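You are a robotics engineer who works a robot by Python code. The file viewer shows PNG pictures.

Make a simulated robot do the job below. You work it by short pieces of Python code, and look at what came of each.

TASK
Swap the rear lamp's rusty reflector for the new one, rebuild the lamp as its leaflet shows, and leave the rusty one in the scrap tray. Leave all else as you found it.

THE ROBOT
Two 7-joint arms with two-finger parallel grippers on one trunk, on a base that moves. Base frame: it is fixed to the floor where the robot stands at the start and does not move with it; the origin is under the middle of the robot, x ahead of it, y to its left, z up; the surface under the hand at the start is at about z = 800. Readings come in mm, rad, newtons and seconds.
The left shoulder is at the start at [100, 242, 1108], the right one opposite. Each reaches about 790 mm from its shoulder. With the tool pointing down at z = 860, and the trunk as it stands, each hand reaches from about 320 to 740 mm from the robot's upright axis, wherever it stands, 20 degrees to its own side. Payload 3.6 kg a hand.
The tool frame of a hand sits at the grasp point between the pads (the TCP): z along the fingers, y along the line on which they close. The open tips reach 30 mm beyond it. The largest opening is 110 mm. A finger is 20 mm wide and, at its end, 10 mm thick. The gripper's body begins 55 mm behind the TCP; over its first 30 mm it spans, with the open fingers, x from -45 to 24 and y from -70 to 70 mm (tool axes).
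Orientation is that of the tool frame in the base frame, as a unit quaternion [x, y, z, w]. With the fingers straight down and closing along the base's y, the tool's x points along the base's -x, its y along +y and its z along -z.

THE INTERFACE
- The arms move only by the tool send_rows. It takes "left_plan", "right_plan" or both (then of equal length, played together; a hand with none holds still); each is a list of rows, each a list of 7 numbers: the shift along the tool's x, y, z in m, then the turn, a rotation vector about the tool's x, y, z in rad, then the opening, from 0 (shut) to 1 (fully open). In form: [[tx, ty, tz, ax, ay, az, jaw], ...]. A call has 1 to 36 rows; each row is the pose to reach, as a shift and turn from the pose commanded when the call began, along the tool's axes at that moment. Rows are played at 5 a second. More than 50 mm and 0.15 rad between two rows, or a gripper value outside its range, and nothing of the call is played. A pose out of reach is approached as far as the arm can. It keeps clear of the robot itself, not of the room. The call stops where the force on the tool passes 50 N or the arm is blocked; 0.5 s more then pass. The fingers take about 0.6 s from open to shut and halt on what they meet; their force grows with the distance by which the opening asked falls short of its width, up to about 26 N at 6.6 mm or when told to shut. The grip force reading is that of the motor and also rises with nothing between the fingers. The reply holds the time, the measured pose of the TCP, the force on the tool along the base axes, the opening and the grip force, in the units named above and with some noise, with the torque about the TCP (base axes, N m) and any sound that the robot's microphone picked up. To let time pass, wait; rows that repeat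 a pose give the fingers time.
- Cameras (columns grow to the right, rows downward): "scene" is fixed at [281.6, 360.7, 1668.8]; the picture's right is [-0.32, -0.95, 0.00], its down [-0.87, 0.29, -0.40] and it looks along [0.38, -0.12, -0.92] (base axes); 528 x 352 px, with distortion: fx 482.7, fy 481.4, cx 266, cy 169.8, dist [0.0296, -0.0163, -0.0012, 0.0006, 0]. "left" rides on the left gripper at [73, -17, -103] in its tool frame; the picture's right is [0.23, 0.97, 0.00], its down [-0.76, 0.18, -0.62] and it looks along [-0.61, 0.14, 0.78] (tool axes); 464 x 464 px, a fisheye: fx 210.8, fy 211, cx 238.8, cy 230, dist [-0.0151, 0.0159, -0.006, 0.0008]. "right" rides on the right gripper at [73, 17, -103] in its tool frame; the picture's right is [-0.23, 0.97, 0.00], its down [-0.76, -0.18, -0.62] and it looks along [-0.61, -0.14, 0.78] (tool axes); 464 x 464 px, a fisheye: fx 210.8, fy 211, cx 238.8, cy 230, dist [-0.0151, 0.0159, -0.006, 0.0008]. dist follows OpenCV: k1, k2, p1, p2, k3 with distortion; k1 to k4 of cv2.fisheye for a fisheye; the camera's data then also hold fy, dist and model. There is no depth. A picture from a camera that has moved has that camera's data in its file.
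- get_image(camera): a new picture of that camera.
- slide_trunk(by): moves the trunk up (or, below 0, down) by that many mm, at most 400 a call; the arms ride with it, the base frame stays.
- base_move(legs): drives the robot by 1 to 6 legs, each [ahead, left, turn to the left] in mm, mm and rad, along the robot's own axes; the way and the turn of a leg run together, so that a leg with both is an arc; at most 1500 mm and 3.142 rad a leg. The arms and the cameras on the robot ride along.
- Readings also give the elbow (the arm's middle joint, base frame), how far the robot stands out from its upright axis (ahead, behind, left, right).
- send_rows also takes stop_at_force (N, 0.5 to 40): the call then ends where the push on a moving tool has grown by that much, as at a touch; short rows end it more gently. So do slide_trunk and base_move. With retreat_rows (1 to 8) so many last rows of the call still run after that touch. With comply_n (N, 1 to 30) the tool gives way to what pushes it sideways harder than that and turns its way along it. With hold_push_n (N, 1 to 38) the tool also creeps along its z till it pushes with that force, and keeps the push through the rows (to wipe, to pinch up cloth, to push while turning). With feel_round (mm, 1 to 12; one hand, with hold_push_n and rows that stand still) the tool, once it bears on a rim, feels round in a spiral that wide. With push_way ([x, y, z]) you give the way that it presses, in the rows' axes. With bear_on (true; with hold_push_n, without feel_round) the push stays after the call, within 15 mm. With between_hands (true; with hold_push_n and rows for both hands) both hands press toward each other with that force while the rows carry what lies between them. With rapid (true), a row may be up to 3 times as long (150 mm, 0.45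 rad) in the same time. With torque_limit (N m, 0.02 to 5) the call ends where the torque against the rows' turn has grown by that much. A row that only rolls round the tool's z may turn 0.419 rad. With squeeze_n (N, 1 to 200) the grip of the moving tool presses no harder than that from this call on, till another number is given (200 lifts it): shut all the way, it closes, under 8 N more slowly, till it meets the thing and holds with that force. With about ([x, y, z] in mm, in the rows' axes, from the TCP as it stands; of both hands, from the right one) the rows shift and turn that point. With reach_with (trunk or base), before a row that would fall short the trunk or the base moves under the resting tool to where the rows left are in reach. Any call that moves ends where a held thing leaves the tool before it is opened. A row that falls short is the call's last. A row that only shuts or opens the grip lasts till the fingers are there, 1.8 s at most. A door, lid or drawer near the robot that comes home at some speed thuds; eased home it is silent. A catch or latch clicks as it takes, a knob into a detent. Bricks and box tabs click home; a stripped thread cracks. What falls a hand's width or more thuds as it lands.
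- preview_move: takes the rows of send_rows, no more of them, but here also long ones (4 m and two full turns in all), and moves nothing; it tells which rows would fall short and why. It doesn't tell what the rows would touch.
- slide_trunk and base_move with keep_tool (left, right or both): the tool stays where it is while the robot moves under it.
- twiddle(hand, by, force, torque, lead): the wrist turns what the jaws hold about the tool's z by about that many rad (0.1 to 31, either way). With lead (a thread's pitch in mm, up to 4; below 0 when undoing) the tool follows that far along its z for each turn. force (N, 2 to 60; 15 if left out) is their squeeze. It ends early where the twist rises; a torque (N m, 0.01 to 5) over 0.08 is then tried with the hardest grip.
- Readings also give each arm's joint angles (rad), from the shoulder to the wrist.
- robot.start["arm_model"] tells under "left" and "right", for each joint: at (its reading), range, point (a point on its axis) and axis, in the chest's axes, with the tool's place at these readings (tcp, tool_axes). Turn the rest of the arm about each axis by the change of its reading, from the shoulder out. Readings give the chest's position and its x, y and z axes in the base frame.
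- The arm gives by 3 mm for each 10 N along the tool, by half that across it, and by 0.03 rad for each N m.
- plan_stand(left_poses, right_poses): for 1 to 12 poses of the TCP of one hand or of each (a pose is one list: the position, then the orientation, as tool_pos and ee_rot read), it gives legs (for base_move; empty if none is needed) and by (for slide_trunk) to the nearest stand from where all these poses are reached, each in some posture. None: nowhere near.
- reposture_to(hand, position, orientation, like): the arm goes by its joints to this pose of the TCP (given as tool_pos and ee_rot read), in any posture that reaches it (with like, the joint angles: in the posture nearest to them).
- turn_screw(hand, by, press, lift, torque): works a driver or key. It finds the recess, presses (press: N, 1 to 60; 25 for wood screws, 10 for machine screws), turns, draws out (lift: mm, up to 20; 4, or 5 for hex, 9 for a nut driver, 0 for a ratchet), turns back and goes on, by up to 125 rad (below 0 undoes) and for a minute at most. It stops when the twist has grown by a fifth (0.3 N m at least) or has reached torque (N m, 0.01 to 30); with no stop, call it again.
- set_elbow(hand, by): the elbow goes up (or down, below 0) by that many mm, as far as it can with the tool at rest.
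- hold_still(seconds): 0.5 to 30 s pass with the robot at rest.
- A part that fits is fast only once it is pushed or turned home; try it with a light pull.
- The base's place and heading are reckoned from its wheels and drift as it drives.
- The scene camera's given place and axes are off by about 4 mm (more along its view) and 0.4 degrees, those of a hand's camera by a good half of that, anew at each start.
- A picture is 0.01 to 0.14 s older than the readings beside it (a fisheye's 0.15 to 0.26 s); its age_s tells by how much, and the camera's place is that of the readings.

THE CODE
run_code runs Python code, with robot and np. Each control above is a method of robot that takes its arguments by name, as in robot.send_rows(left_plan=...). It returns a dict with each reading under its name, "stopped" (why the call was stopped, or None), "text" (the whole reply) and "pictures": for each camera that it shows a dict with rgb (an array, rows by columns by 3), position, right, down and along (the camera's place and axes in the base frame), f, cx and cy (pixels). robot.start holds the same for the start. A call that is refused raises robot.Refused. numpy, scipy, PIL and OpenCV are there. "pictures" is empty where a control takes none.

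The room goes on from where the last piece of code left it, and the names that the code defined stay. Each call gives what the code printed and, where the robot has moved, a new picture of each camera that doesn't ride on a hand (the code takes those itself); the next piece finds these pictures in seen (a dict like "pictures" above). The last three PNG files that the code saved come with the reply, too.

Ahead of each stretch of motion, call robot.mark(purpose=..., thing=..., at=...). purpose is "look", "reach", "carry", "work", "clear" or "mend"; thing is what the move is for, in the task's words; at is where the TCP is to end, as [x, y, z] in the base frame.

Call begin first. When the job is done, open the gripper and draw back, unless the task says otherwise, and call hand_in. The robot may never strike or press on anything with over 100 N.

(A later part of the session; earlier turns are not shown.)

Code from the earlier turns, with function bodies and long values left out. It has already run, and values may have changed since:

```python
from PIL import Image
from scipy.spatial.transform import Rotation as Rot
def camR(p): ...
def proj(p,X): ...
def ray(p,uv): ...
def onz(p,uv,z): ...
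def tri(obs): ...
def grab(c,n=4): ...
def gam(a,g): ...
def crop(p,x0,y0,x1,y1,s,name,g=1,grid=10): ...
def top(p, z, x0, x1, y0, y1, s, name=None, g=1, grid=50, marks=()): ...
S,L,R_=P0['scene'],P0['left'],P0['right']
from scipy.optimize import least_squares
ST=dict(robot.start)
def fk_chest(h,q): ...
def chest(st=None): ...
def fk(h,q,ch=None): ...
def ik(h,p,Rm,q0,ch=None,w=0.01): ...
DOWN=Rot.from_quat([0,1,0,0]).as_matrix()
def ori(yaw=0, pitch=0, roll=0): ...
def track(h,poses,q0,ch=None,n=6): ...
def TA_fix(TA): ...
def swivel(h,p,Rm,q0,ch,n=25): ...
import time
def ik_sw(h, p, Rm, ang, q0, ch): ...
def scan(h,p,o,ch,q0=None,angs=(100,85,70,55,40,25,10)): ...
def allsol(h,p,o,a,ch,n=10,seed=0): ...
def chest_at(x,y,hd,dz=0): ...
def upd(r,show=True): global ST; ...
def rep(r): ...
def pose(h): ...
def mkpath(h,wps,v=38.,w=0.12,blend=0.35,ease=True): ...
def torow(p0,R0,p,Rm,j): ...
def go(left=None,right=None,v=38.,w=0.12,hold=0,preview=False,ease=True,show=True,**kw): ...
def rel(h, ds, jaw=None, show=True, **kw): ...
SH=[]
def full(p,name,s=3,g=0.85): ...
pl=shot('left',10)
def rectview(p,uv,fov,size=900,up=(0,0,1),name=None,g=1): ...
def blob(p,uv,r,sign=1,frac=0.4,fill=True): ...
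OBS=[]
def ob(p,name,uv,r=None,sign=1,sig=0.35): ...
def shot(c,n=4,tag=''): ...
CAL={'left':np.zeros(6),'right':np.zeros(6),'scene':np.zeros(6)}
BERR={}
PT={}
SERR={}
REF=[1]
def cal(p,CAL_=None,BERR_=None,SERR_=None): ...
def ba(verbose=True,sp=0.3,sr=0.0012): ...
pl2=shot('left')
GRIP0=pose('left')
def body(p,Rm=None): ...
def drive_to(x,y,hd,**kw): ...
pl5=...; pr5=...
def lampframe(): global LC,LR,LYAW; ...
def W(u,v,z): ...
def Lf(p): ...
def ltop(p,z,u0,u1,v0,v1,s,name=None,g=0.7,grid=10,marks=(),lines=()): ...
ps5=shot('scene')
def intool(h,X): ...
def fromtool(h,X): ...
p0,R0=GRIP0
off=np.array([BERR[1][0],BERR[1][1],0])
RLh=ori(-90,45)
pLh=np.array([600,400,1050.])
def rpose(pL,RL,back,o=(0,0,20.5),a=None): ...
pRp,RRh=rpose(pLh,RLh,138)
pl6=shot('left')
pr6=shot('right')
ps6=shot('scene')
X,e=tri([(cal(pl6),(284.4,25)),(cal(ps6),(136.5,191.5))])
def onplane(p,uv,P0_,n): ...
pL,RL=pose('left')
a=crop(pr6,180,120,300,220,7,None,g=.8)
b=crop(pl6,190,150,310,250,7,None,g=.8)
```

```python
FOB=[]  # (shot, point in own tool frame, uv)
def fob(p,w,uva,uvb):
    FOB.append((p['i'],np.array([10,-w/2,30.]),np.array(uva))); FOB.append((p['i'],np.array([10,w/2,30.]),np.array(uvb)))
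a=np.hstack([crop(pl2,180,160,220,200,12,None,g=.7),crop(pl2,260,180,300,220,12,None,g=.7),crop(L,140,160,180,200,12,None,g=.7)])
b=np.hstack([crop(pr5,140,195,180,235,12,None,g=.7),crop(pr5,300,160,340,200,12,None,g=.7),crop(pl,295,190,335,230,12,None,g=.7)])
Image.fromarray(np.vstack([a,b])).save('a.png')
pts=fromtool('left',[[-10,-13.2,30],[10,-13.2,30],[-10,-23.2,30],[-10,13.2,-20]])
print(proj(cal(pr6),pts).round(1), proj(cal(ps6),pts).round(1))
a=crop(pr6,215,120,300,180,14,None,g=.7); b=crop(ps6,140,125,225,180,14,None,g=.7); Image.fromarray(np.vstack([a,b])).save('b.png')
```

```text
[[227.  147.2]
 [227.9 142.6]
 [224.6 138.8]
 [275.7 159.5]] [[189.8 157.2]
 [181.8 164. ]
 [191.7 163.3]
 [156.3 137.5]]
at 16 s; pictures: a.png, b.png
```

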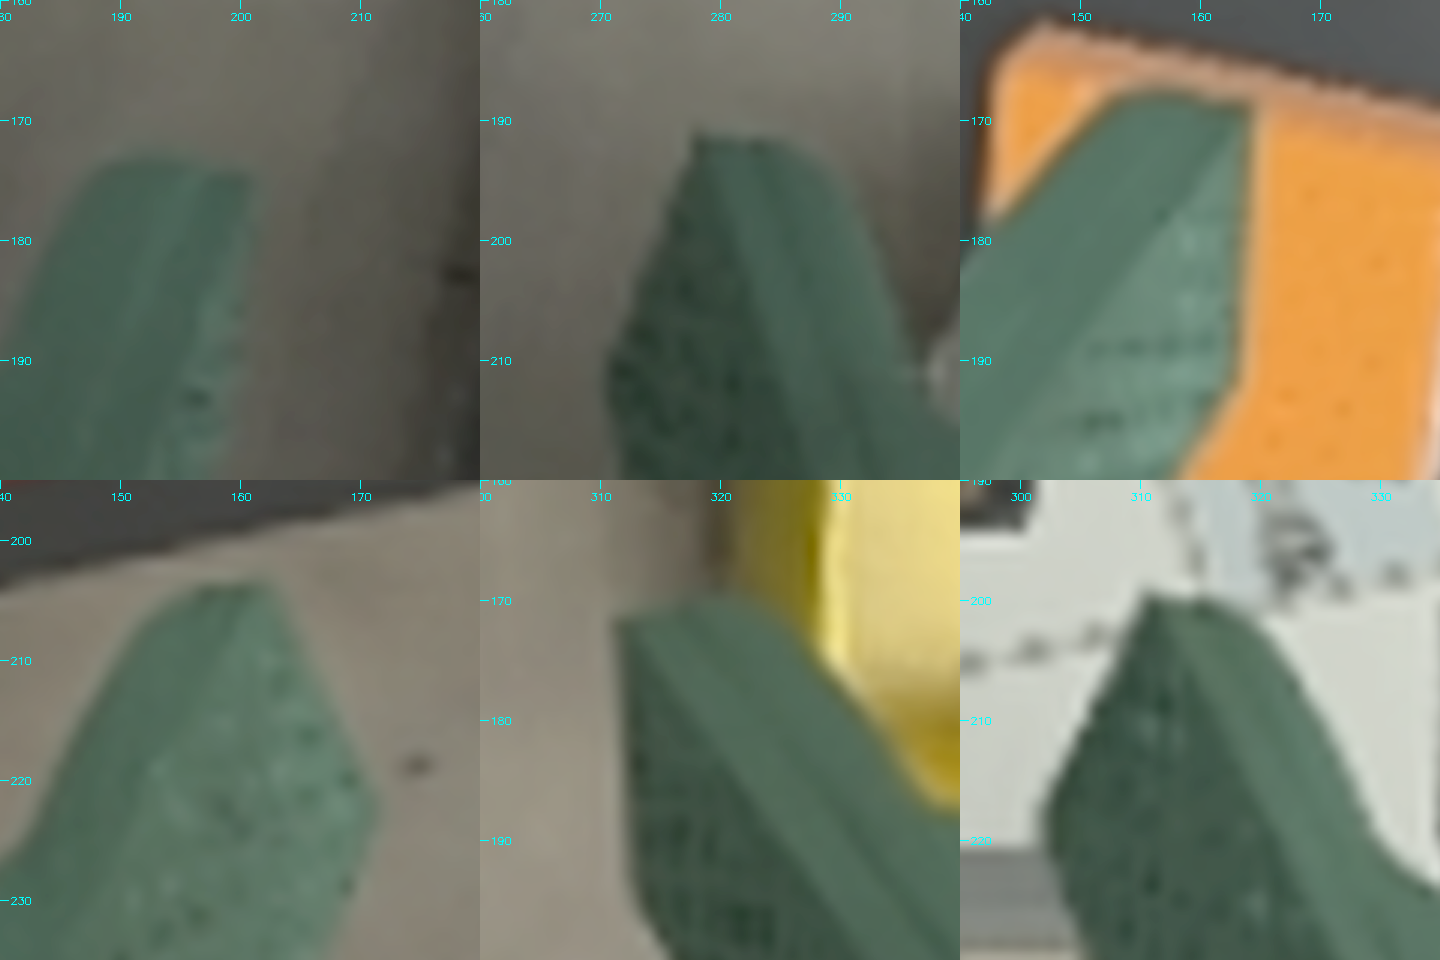

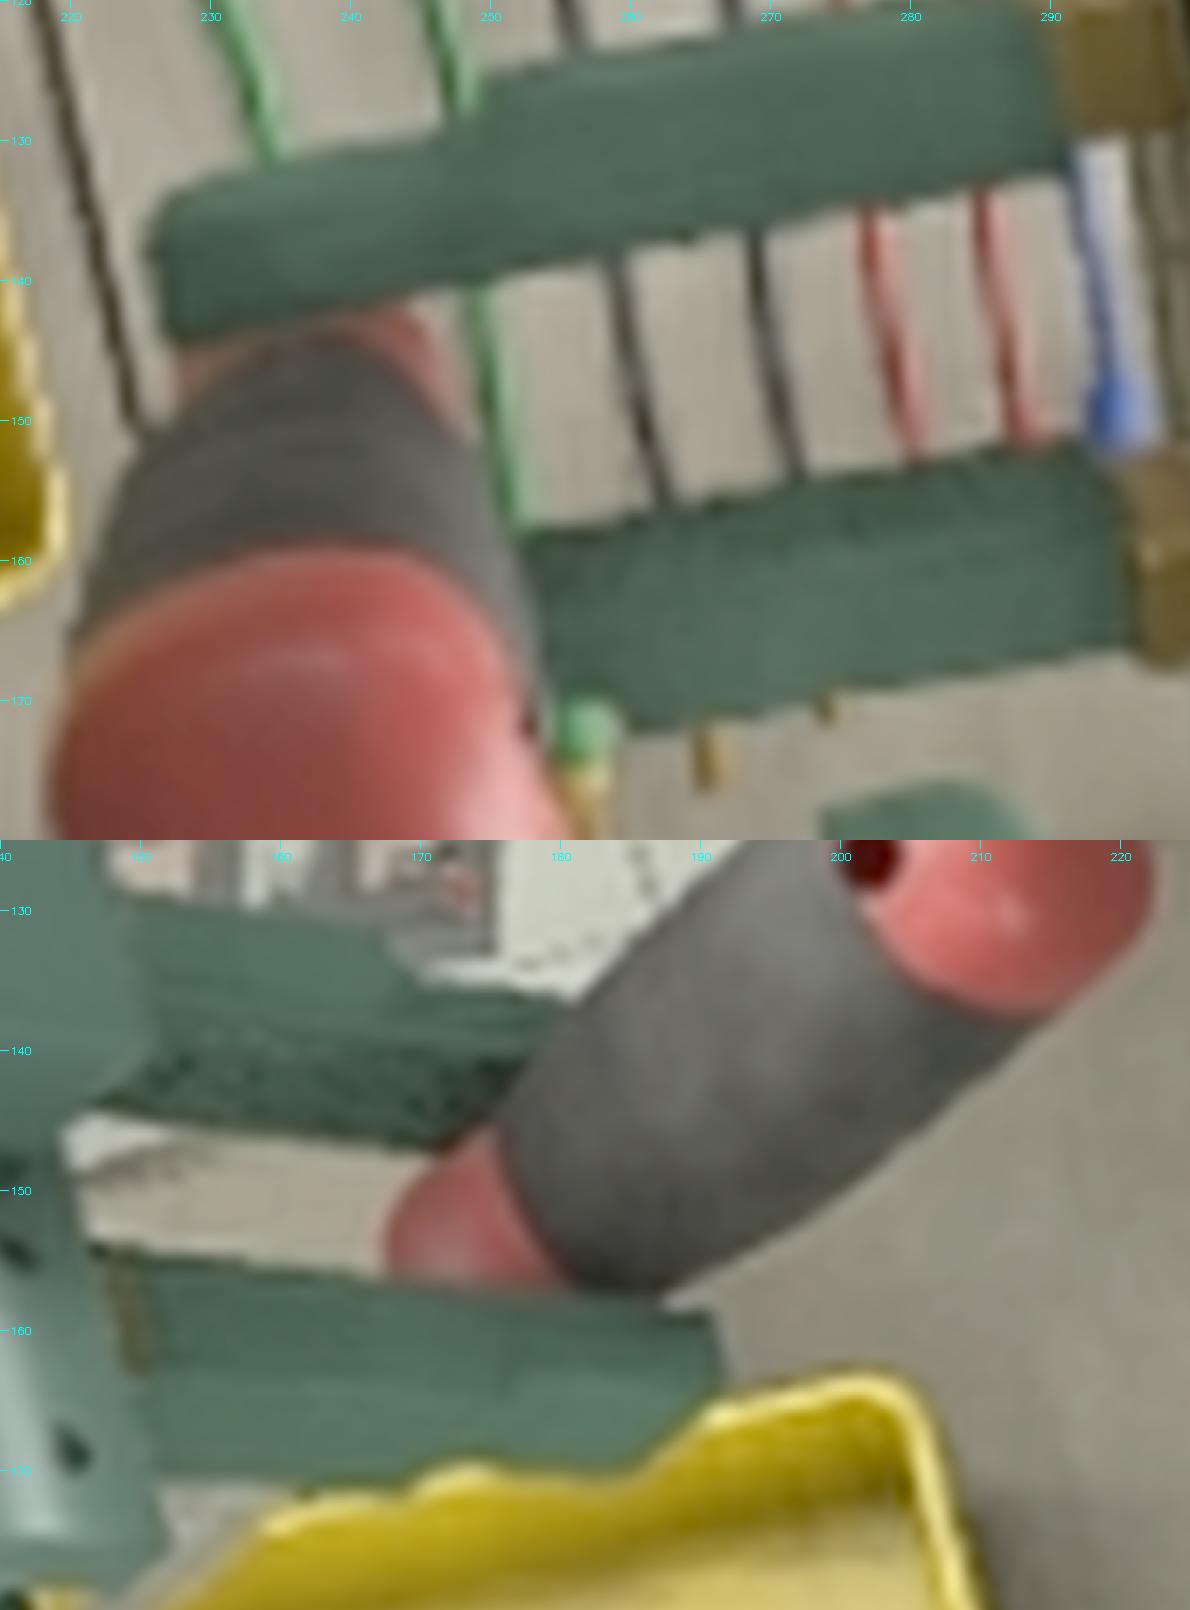

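```python
pR,RR=pose('right')
Rg=RR@Rot.from_rotvec([0.010,0,0]).as_matrix(); pg=pR+RR@np.array([1.4,0.2,81.])
robot.mark(purpose='reach',thing='screwdriver handle, from behind',at=pg.round().tolist())
r=go(right=[(pg,Rg,0.42)],v=28)
r=rel('right',[[0,0,0]],jaw=0)
HO={'L':pose('left'),'R':pose('right')}
pr7=shot('right'); ps7=shot('scene'); pl7=shot('left'); crop(pr7,160,110,330,280,7,'a.png',g=.8); crop(ps7,120,60,280,210,8,'b.png',g=.8)
```

```text
stopped: None t 17.7
  left [599.9, 400.0, 1050.2] F [-0.2, 0.1, -1.7] T [0.03, -0.01, 0.01] w 26.4 25.9 q [1.26, 0.8, -0.58, 1.98, 2.44, -1.88, 0.12] elb [438.4, 702.9, 1011.4]
  right [596.7, 344.7, 1075.8] F [0.6, 0.0, 0.2] T [0.04, -0.01, -0.01] w 46.0 0.1 q [1.77, 0.28, -1.21, 1.74, -1.83, 1.36, -2.07] elb [536.9, -51.8, 1110.5]
  > right joints allow a turn about the tool's z of: [5.585, -0.873]
stopped: None t 18.4
  left [600.0, 400.1, 1050.1] F [-0.2, 1.2, 0.3] T [0.02, -0.04, -0.03] w 26.4 26.1 q [1.26, 0.8, -0.58, 1.98, 2.44, -1.88, 0.12] elb [439.4, 705.3, 1009.2]
  right [596.8, 344.4, 1075.5] F [-0.8, -1.8, 0.9] T [-0.06, 0.04, 0.0] w 28.9 26.1 q [1.77, 0.28, -1.21, 1.74, -1.83, 1.36, -2.07] elb [536.9, -51.8, 1110.5]
  > right joints allow a turn about the tool's z of: [5.585, -0.873]
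at 18 s; pictures: scene, a.png, b.png
```

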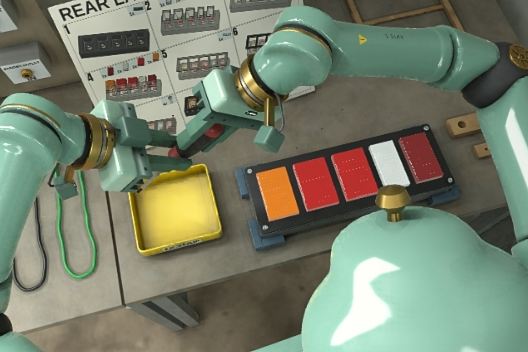

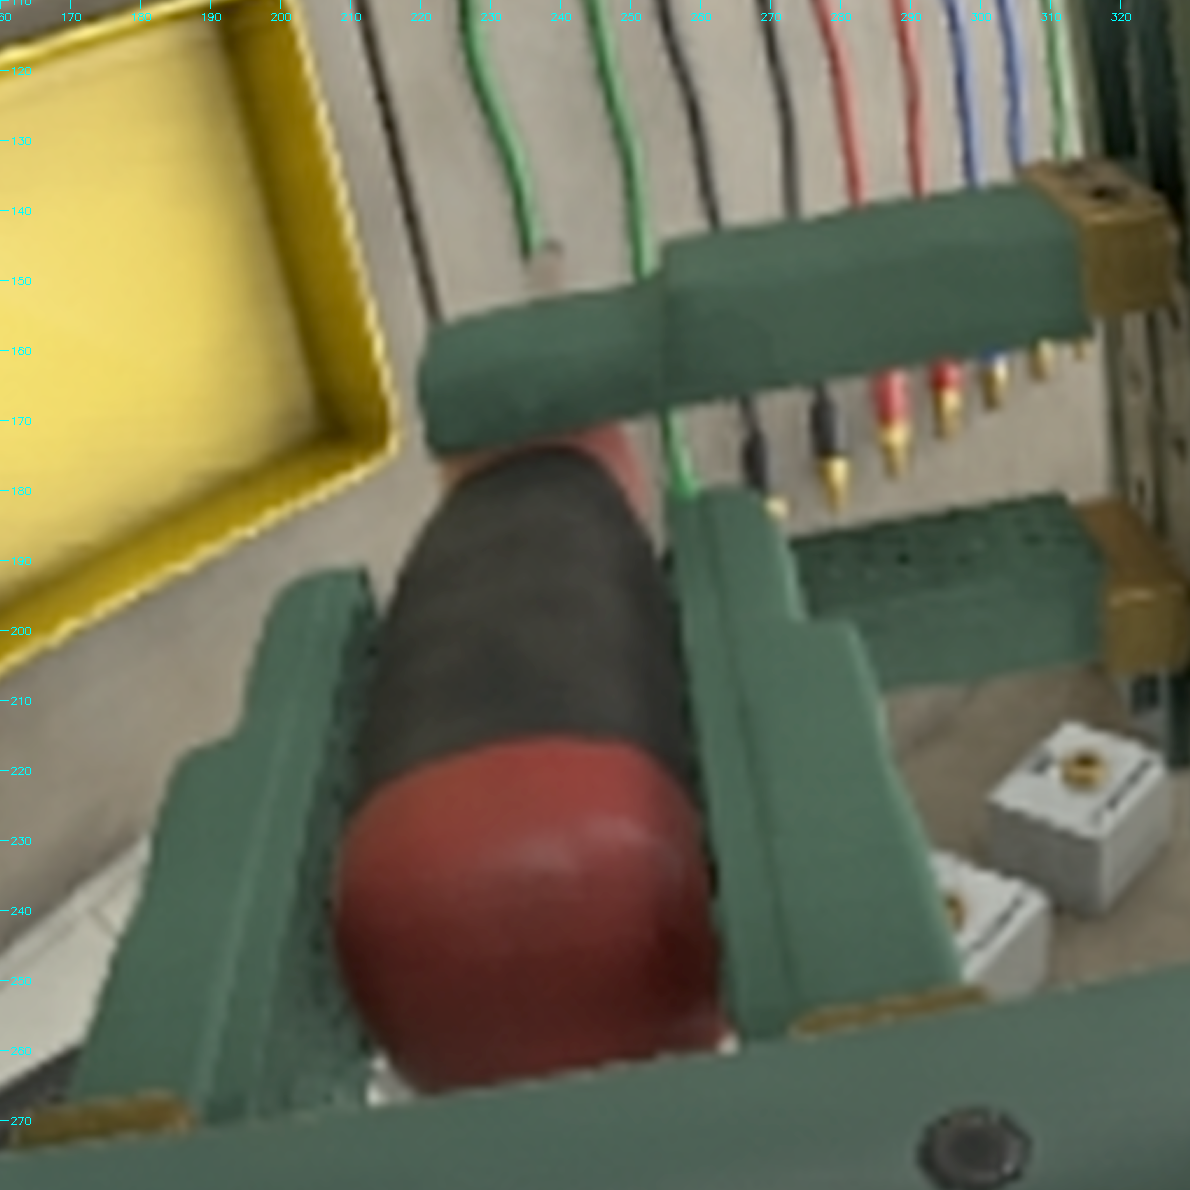

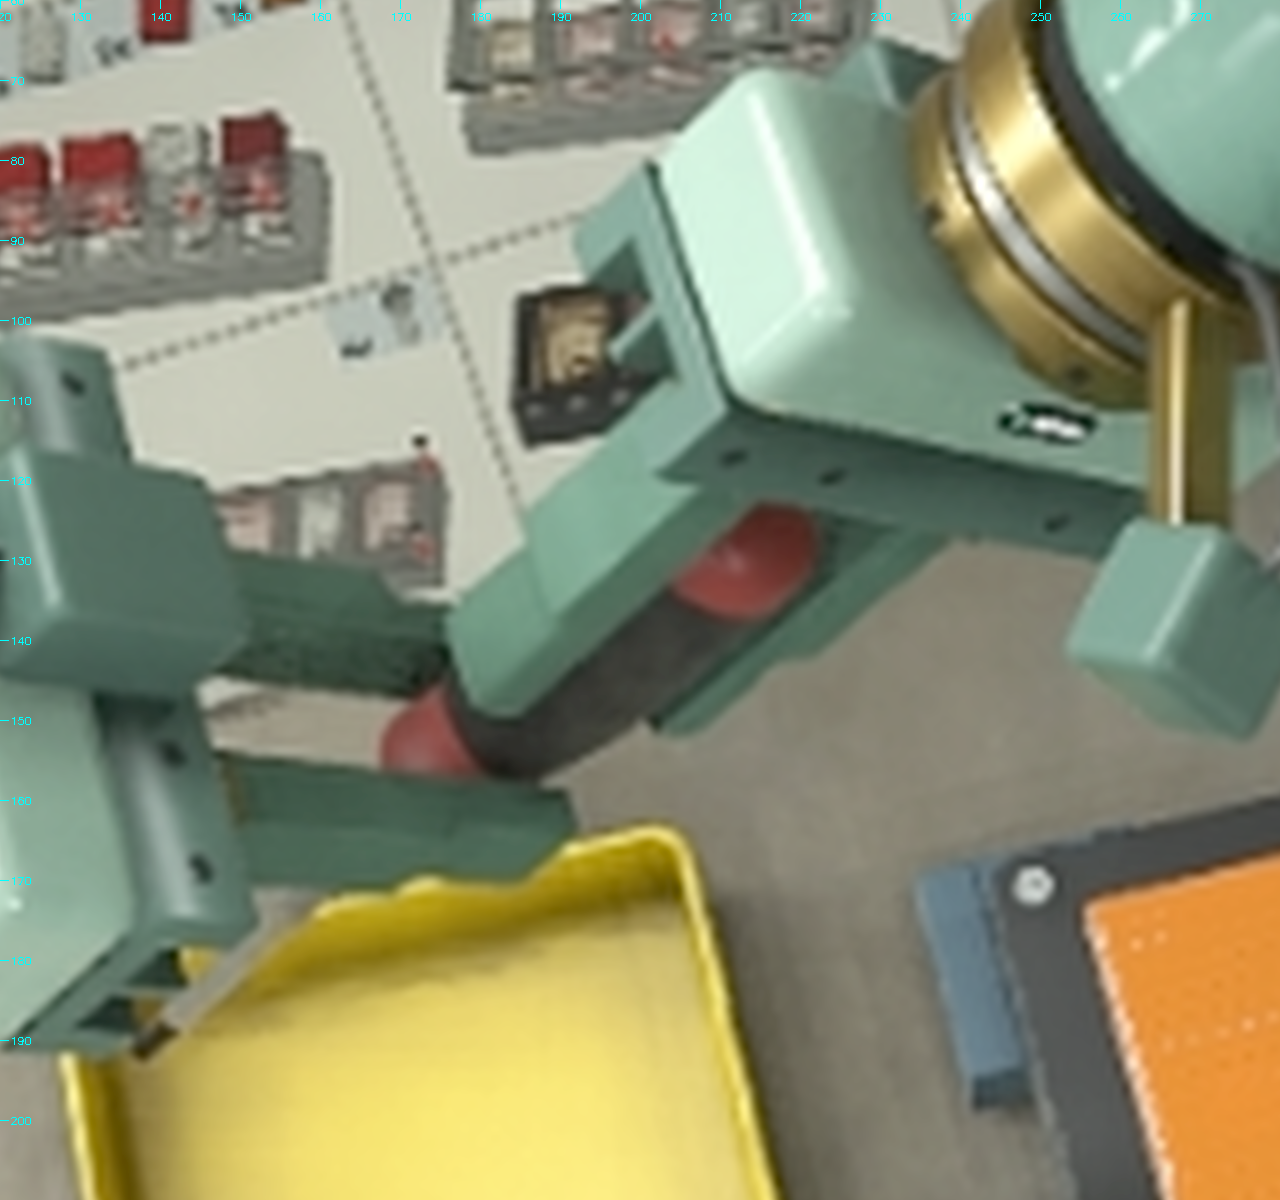

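```python
pL,RL=pose('left')
robot.mark(purpose='clear',thing='screwdriver',at=(pL-80*RL[:,2]).round().tolist())
r=go(left=[(pL,RL,0.5),(pL-80*RL[:,2],RL,0.5)],ease=False,v=30)
pl8=shot('left'); pr8=shot('right'); ps8=shot('scene')
crop(pl8,200,60,300,260,6,'a.png',g=.8); crop(pr8,200,130,280,230,10,'b.png',g=.8); crop(ps8,120,110,240,210,10,'c.png',g=.8)
print(proj(cal(pl8),fromtool('right',[0,0,179])),proj(cal(pr8),fromtool('right',[0,0,179])),proj(cal(ps8),fromtool('right',[0,0,179])))
```

```text
stopped: None t 20.9
  left [599.9, 456.7, 1105.5] F [0.0, -0.5, 0.6] T [-0.01, -0.01, -0.01] w 55.3 0.0 q [1.41, 0.92, -0.58, 1.87, 2.7, -2.0, 0.11] elb [428.0, 732.5, 1056.2]
  right [596.6, 344.9, 1075.6] F [-0.5, -0.2, 0.2] T [-0.07, -0.06, 0.02] w 28.9 26.4 q [1.78, 0.28, -1.21, 1.74, -1.83, 1.36, -2.07] elb [540.9, -54.0, 1112.2]
  > left joints allow a turn about the tool's z of: [3.491, -3.316]
[267.60875287  47.65669568] [237.62896364 143.98074873] [136.02813056 192.7622211 ]
at 21 s; pictures: scene, a.png, b.png, c.png
```

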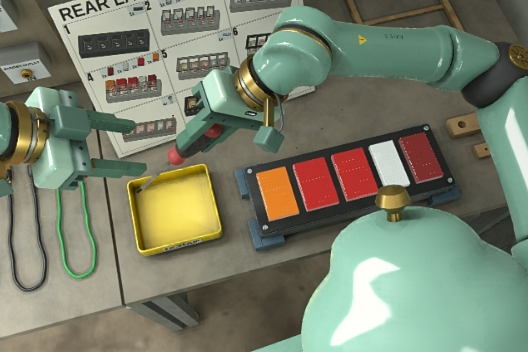

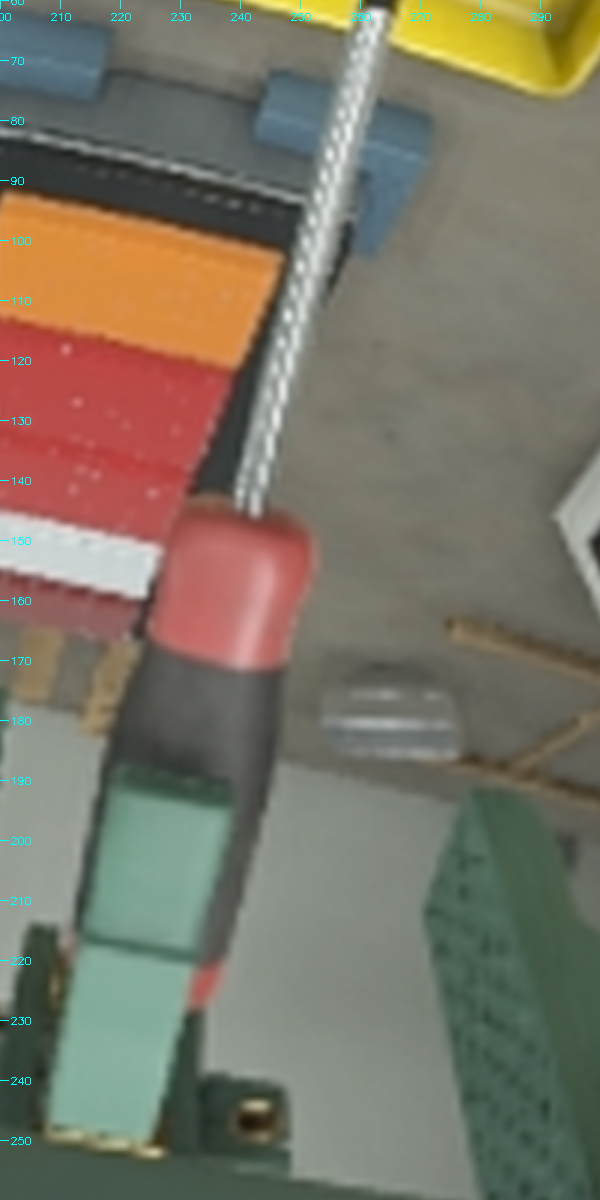

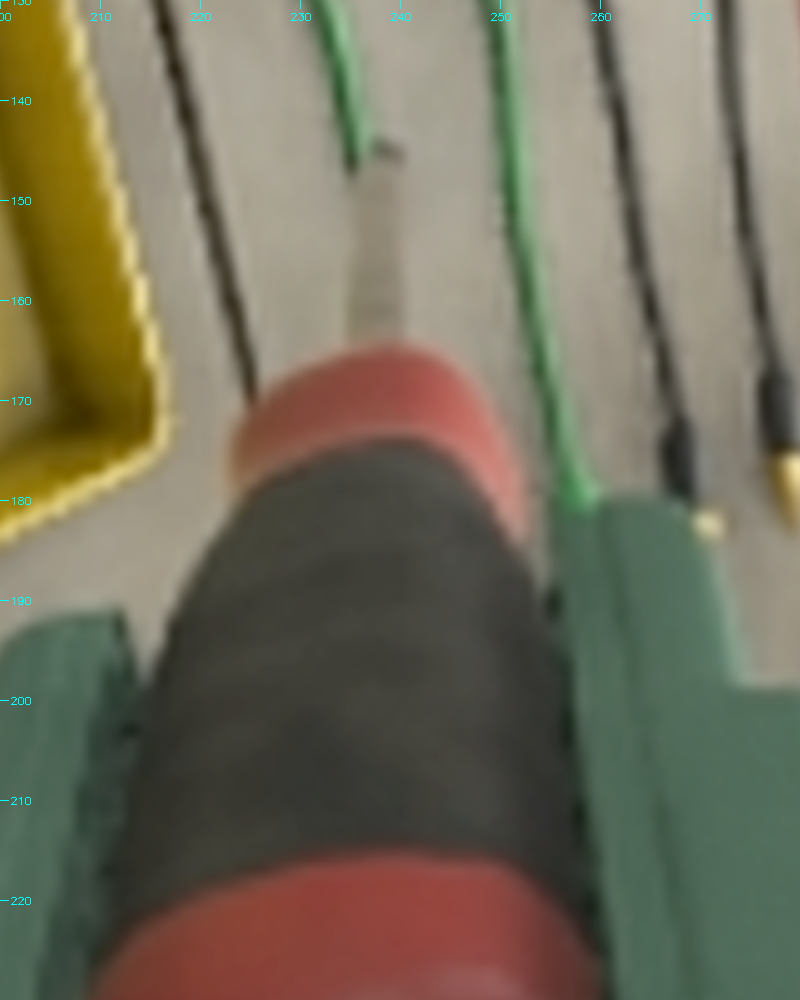

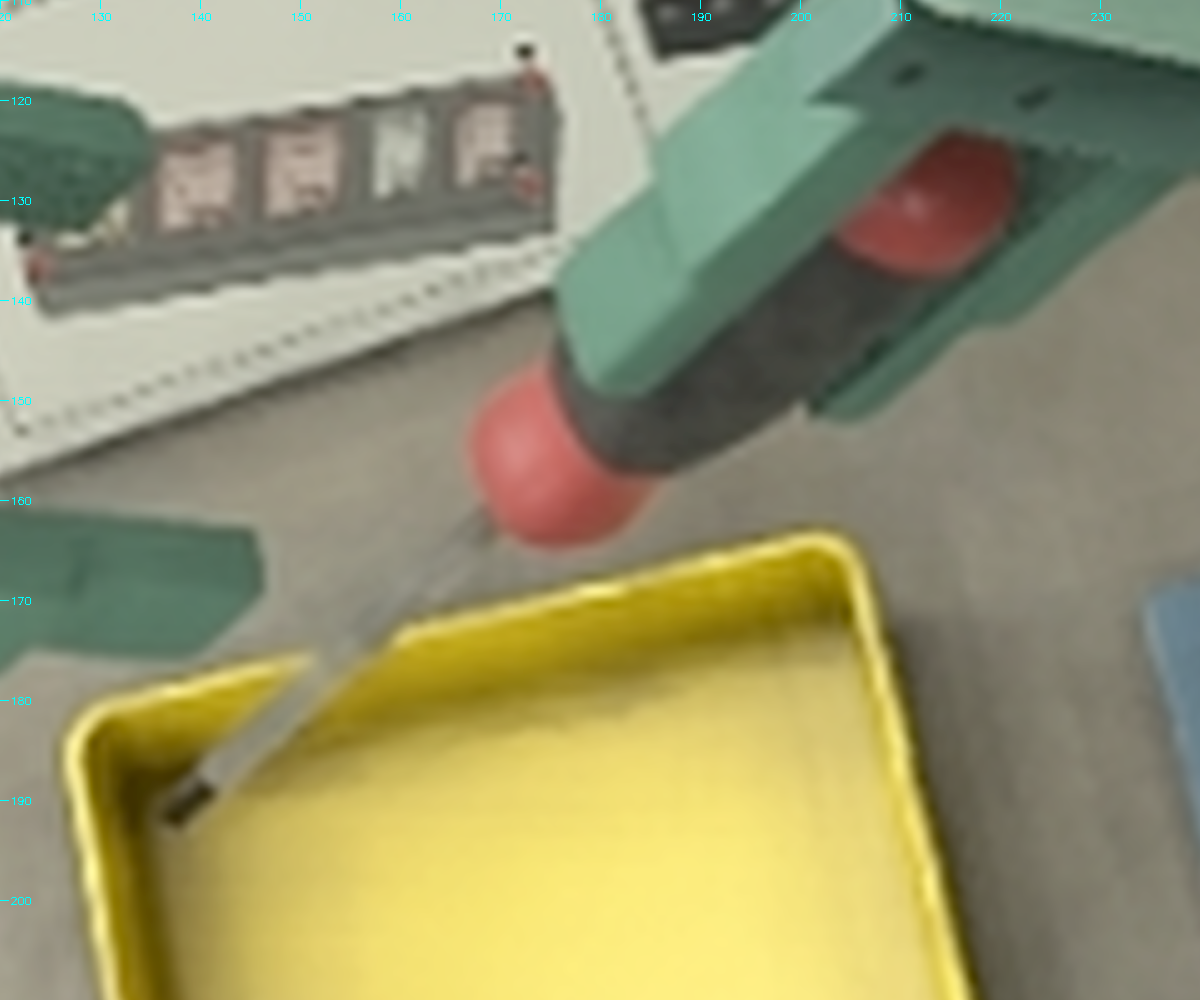

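```python
FOB=[(pl2['i'],(1,-27.6),(201.3,174.5)),(pl2['i'],(1,27.6),(277.7,191.0)),(pl2['i'],(-1,27.6),(270.4,211)),(L['i'],(1,-55),(164.5,168.7)),(L['i'],(-1,-55),(163.6,192.3)),(pl['i'],(1,55),(310.3,199.2)),(pl['i'],(-1,55),(301.6,217.7)),
(pr5['i'],(1,-55),(162.4,203.3)),(pr5['i'],(-1,-55),(171.8,222)),(pr5['i'],(1,55),(311.1,171.6)),(pr5['i'],(-1,55),(312.6,195)),(pr6['i'],(1,-27.4),(194.3,195.3)),(pr6['i'],(1,27.4),(273.6,177.5))]
FG=np.array([10,30,0.])
LOFF=np.zeros(6)
def ba(verbose=True,sp=0.5,sr=0.0015,show=None):
    global LOFF,FG
    names=sorted({o[1] for o in OBS}); names=[n for n in names if sum(o[1]==n for o in OBS)>=2]
    obs=[o for o in OBS if o[1] in names]; shots=sorted({o[0] for o in obs}); hs=[i for i in shots if SH[i]['cam']!='scene']
    stands=sorted({SH[i]['stand'] for i in hs}-{REF[0]})
    X0=[PT[n] if n in PT else tri([(cal(SH[o[0]]),o[2]) for o in obs if o[1]==n])[0] for n in names]
    by={i:[o for o in obs if o[0]==i] for i in shots}; ix={n:k for k,n in enumerate(names)}
    sc={'left':[2.]*3+[.004]*3,'right':[2.]*3+[.004]*3,'scene':[4,4,6]+[.007]*3}
    def un(x):
        Cc={k:x[6*i:6*i+6]*sc[k] for i,k in enumerate(['left','right','scene'])}; o=18
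        lo=x[o:o+6]*([1.5]*3+[.003]*3); o+=6; fg=np.array([10,30,0.])+x[o:o+3]*0.5; o+=3
        B={s:x[o+3*i:o+3*i+3]*[6,6,.01] for i,s in enumerate(stands)}; o+=3*len(stands)
        E={s:x[o+6*i:o+6*i+6]*([sp]*3+[sr]*3)+(lo if SH[s]['cam']=='left' else 0) for i,s in enumerate(hs)}; o+=6*len(hs)
        return Cc,B,E,x[o:].reshape(-1,3),o,lo,fg
    def f(x):
        Cc,B,E,X,o,lo,fg=un(x); r=[x[:o]]
        for i in shots:
            q=cal(SH[i],Cc,B,E); r.append(((proj(q,X[[ix[o[1]] for o in by[i]]])-np.array([o[2] for o in by[i]]))/np.array([o[3] for o in by[i]])[:,None]).ravel())
        for i in {x_[0] for x_ in FOB}:
            q=cal(SH[i],Cc,{},{}); F=[x_ for x_ in FOB if x_[0]==i]; tp,tR=SH[i]['tool']
            r.append(((proj(q,np.array([[a[0]*fg[0],a[1]+np.sign(a[1])*fg[2],fg[1]] for _,a,_ in F])@tR.T+tp)-np.array([x_[2] for x_ in F]))/0.4).ravel())
        return np.concatenate(r)
    x0=np.r_[np.concatenate([CAL[k]/sc[k] for k in ['left','right','scene']]),np.zeros(9+3*len(stands)+6*len(hs)),np.ravel(X0)]
    s=least_squares(f,x0,loss='soft_l1',f_scale=2.,max_nfev=12); Cc,B,E,X,o,LOFF,FG=un(s.x)
    CAL.update(Cc); BERR.clear(); BERR.update(B); SERR.clear(); SERR.update(E); PT.update({n:X[k] for k,n in enumerate(names)})
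    cov=np.linalg.pinv(s.jac.T@s.jac); sd=np.sqrt(np.diag(cov))[o:].reshape(-1,3)
    if verbose:
        for k in CAL: print(k,CAL[k][:3].round(2),(CAL[k][3:]*1000).round(1))
        print('loff',LOFF[:3].round(1),(LOFF[3:]*1000).round(1),'finger',FG.round(1))
        print('base',{k:(v*[1,1,1000]).round(1) for k,v in B.items()},'cost',round(s.cost,1),len(obs))
        for k,n in enumerate(names):
            if show is None or n in show: print(n,X[k].round(1),sd[k].round(1))
        for o_ in obs:
            e=proj(cal(SH[o_[0]]),PT[o_[1]])-o_[2]
            if np.abs(e).max()>2.5*o_[3]: print('  resid',o_[0],SH[o_[0]]['cam'],o_[1],e.round(1))
def own(p): return cal(p,None,{},{})   # camera in its own arm's reckoning
t=time.time(); ba(); lampframe(); print(time.time()-t)
crop(pl8,250,30,290,70,14,'a.png',g=.8)
TL=179.
tgt=PT['NL']+[0,0,TL+16]
robot.mark(purpose='reach',thing='near-left screw',at=tgt.round().tolist())
r=go(right=[([540,300,1075],Rot.from_rotvec([0.25,0,0]).as_matrix()@DOWN),(tgt,DOWN)])
def tipview(name='b.png'):
    a=shot('right');b=shot('scene');c_=shot('left'); T=fromtool('right',[0,0,TL]); out=[]
    for p in (a,b,c_):
        u=proj(cal(p),T).round().astype(int); out.append(crop(p,u[0]-18,u[1]-22,u[0]+18,u[1]+22,14,None,g=.8,grid=5)); print(p['cam'],proj(cal(p),T).round(1))
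    Image.fromarray(np.hstack(out)).save(name); return a,b,c_
v1=tipview()
```

```text
left [ 1.18  2.54 -3.19] [-1.2  1.1 -0.7]
right [2.15 0.11 0.91] [ 0.3 -1.8  1.6]
scene [-2.66  1.38 -0.45] [-4.5  5.4  0.1]
loff [ 0.7 -0.1  0.9] [-1.9 -0.2  0.7] finger [ 9.4 29.9  1.1]
base {0: array([ 0. ,  1.8, -0.9]), 1: array([ 0.9, -0.5,  1.9])} cost 42.6 94
FL [616.2 279.5 856.6] [0.7 0.6 1.1]
FR [595.4 -64.9 856. ] [1.1 1.  1.3]
NL [506.5 286.2 856. ] [0.7 0.6 1.1]
NR [485.4 -58.5 856.1] [1.  1.  1.3]
b1 [ 595.6 -156.7  816.3] [1.7 2.  2.7]
h1 [ 533.5 -180.4  809.6] [1.4 2.1 2.6]
h2 [ 531.2 -221.1  809. ] [1.5 2.1 2.3]
h3 [ 529.2 -261.4  808.8] [1.5 2.4 2.4]
h4 [ 526.7 -302.   808.8] [1.7 3.3 2.8]
r1 [ 793.1 -117.4  842.7] [3.7 3.4 4.4]
r2 [ 715.6 -151.6  843.8] [1.7 2.8 2.9]
r3 [ 739.  -200.6  843.1] [2.1 3.1 2.8]
r4 [ 814.4 -165.2  842.8] [3.7 3.8 3.9]
s1 [656.9 169.2 800.9] [0.8 0.7 1. ]
s2 [682.  106.1 800.9] [0.8 0.8 1. ]
s3 [710.8  50.9 801.2] [0.9 0.8 1.2]
tip0 [644.8  10.9 806. ] [1.1 0.9 1.6]
tip1 [660.4  11.3 807.2] [1.1 0.9 1.6]
wFL [591.8  53.6 864.1] [1.3 0.9 1.8]
wFR [589.3   9.7 864.3] [1.3 1.  1.9]
2.136327028274536
stopped: None t 23.3
  left [599.9, 456.8, 1105.6] F [0.2, 0.2, -0.8] T [0.03, -0.01, 0.0] w 55.3 0.0 q [1.42, 0.93, -0.58, 1.87, 2.7, -2.0, 0.12] elb [427.7, 730.7, 1054.1]
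  right [507.1, 285.5, 1051.6] F [-0.4, 0.4, -0.2] T [0.01, -0.01, 0.0] w 28.9 26.1 q [2.18, 0.13, -1.5, 1.82, -1.8, 1.93, -2.06] elb [521.1, -3.7, 1225.9]
  > right joints allow a turn about the tool's z of: [5.585, -0.873]
right [235.9 144.1]
scene [265.  223.8]
left [193.3  96.4]
at 23 s; pictures: scene, a.png, b.png
```

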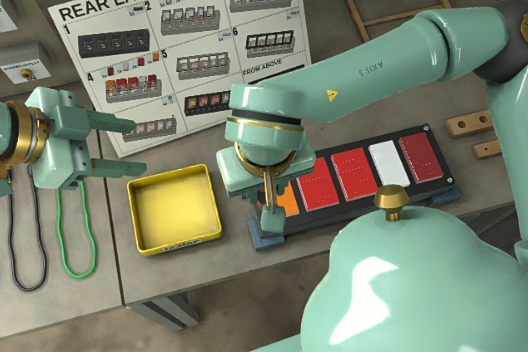

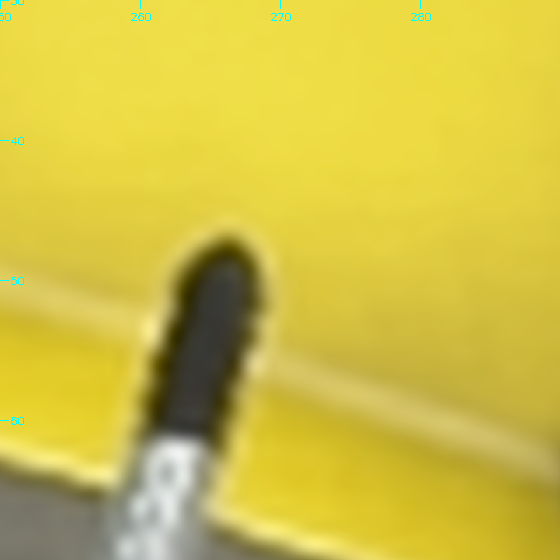

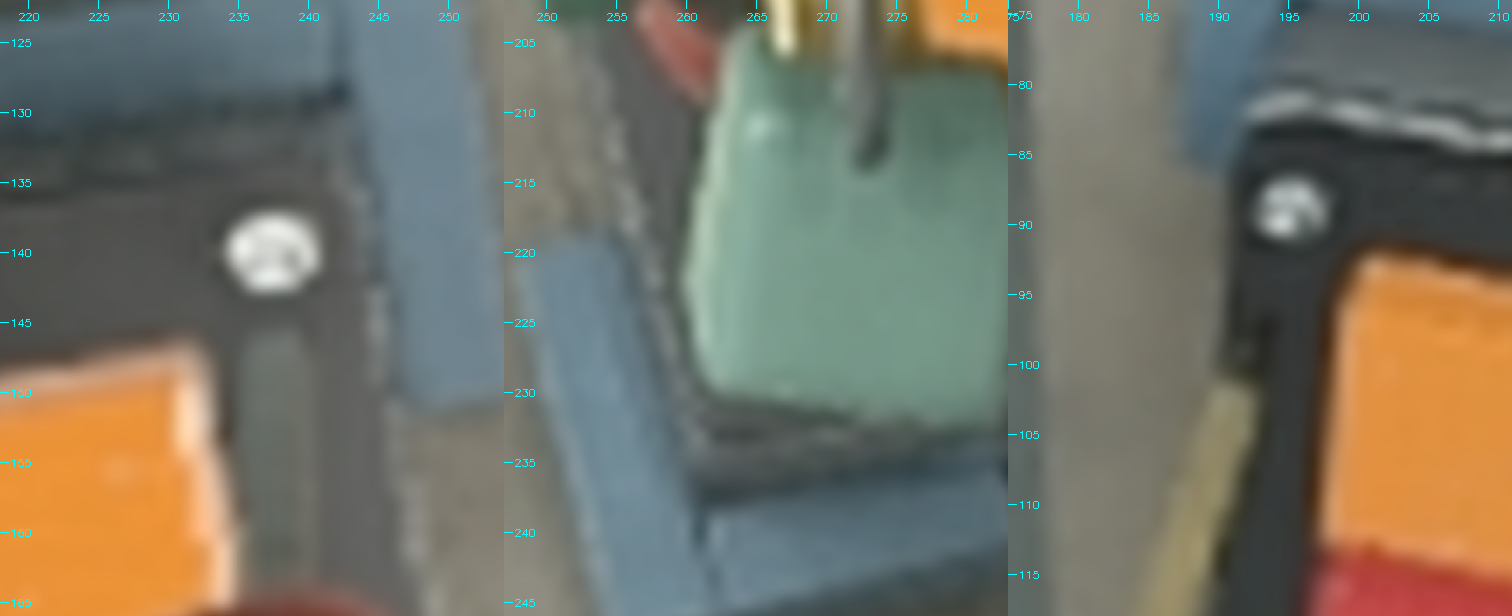

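```python
tp,tR=pr8['tool']
X,e=tri([(cal(pl8),(266.4,46.8)),(cal(pr8),(238.2,144.4)),(cal(ps8),(136.4,192.4))]); print('tip in R',((X-tp)@tR).round(1),e)
X,e=tri([(cal(pl8),(262.4,61.3)),(cal(ps8),(141,188.6))]); print('shaft end in R',((X-tp)@tR).round(1),e)
q=own(pr8)
for uv,z in [((238.2,144.4),179),((237.8,150),140),((237.6,160),95)]: print(uv,((onplane(q,uv,tp+z*tR[:,2],tR[:,2])-tp)@tR).round(1))
a,b,c_=v1
uv=ob(a,'NL',(237.3,140),5.5); print(uv,'screw by right',onz(own(a),uv,856).round(1), 'in tool',intool('right',onz(own(a),uv,856)).round(1))
uv=ob(c_,'NL',(195.2,88.8),4.5); 
sL=onz(cal(c_),uv,856); print('screw by left',sL.round(1))
print('shaft end by left at z',onz(cal(c_),(191.6,101.2),pose('right')[0][2]-164).round(1))
```

```text
tip in R [ -1.3   1.5 178.2] [[1.7, 1.0], [-0.1, -0.7], [0.1, 0.5]]
shaft end in R [ -0.2   2.8 162.8] [[0.5, 0.5], [-0.0, 0.4]]
(238.2, 144.4) [ -2.5   1.3 179. ]
(237.8, 150) [  1.    1.7 140. ]
(237.6, 160) [ 4.1  2.4 95. ]
[237.49917964 139.98776418] screw by right [505.5 288.3 856. ] in tool [  1.2   2.4 195.6]
screw by left [505.7 289.2 856. ]
shaft end by left at z [507.8 289.3 887.6]
at 23 s; pictures: none, as the robot has not moved
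```

```python
q=cal(pl8)
def inR(uv,y): return ((onplane(q,uv,tp+y*tR[:,1],tR[:,1])-tp)@tR).round(1)
print('finger',inR((228.4,192),24.5),inR((223.3,218),24.5),inR((216.3,249),30))
print('handle',inR((231.8,190),0),inR((235.7,170),0),inR((239.4,152),0),'shaft',inR((242,143),0),inR((251.6,105),0),inR((262.4,61.3),0),inR((266.4,46.8),0))
crop(pl8,200,135,270,260,11,'a.png',g=.8,grid=5)
```

```text
finger [ 2.  24.5 32.9] [ 1.  24.5  1.1] [  1.3  30.  -40. ]
handle [-2.9 -0.  23.4] [-1.8  0.  47.8] [-1.   0.  68.2] shaft [-1.3 -0.  78.2] [ -0.9  -0.  118.3] [  0.2  -0.  163.6] [  0.3  -0.  179.2]
at 23 s; pictures: a.png
```

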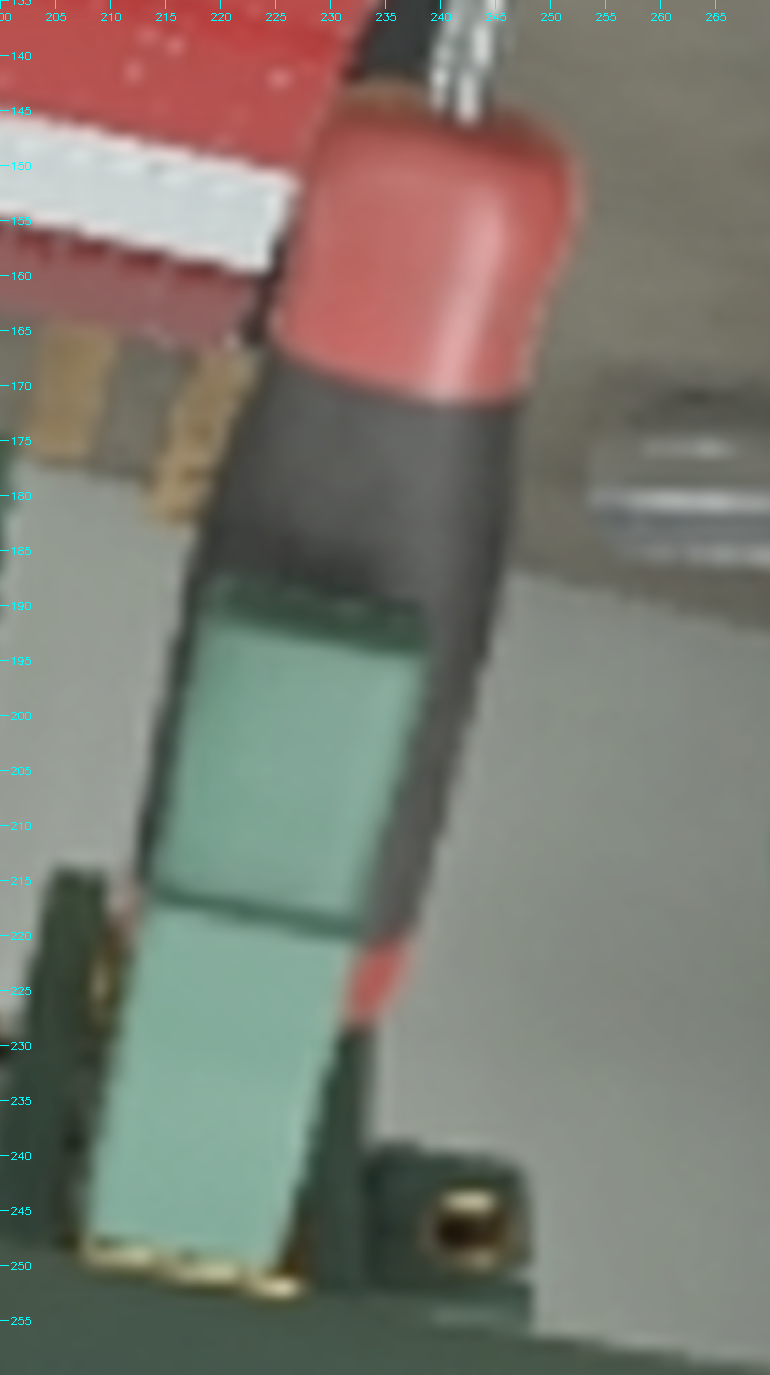

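```python
r=rel('right',[[-2.8,1.0,-6],[-2.8,1.0,-10.5]])
v2=tipview()
```

```text
stopped: None t 24.0
  left [599.9, 456.7, 1105.5] F [0.0, -0.3, -0.1] T [0.0, -0.01, 0.0] w 55.3 0.1 q [1.42, 0.93, -0.58, 1.87, 2.7, -2.0, 0.12] elb [427.7, 730.7, 1054.1]
  right [504.8, 287.6, 1040.4] F [0.8, -0.6, -0.1] T [-0.01, 0.01, 0.04] w 28.9 25.7 q [2.16, 0.12, -1.51, 1.84, -1.81, 1.91, -2.03] elb [523.8, -0.7, 1220.8]
  > right joints allow a turn about the tool's z of: [5.585, -0.873]
right [236.8 142.5]
scene [264.  227.3]
left [193.6  91.1]
at 24 s; pictures: scene, b.png
```

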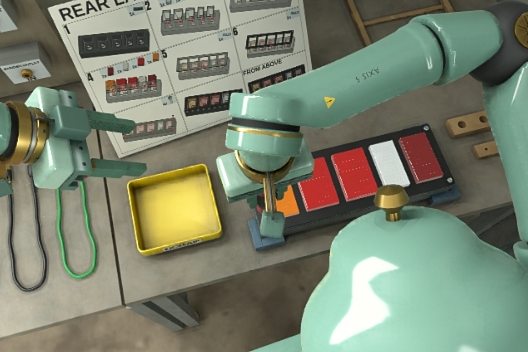

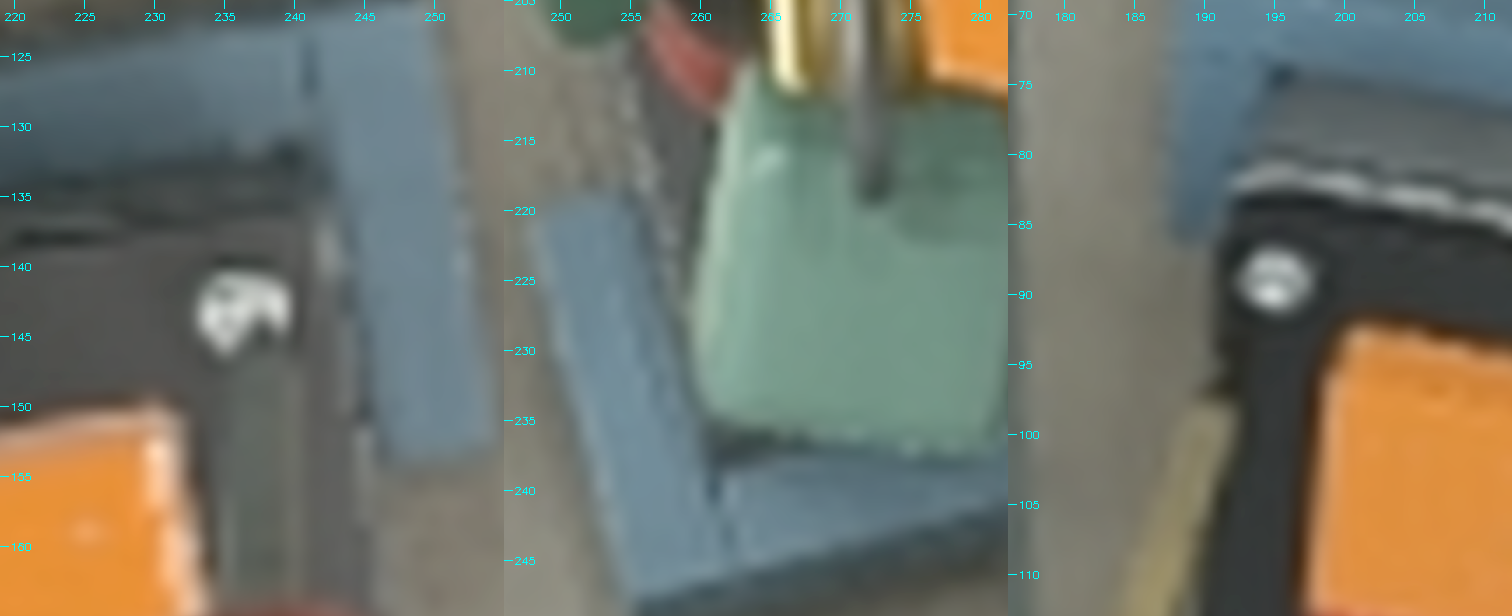

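```python
r=rel('right',[[0,-1.2,0]],show=False); print(ST['right_tool_pos'])
robot.mark(purpose='work',thing='near-left screw',at=[505,286,1040])
r=upd(robot.turn_screw(hand='right',by=-40,press=10,lift=4))
print(r['right_ee_rot'])
v3=tipview()
```

```text
[505.5, 288.9, 1040.6]
stopped: None t 87.8
  left [599.7, 456.6, 1105.8] F [-0.6, -0.2, 0.0] T [-0.02, 0.0, 0.03] w 55.3 0.1 q [1.42, 0.93, -0.58, 1.87, 2.7, -2.0, 0.12] elb [427.7, 730.7, 1054.1]
  right [504.8, 285.4, 1037.6] F [-0.1, 0.4, -0.5] T [-0.02, -0.02, 0.0] w 28.9 26.0 q [2.27, 0.13, -1.62, 1.84, -1.66, 1.76, -2.33] elb [510.6, -2.7, 1245.8]
  > turned: -8.43
[-0.159, 0.987, -0.001, -0.002]
right [237. 142.]
scene [265.9 227.3]
left [194.1  91.1]
at 88 s; pictures: scene, b.png
```

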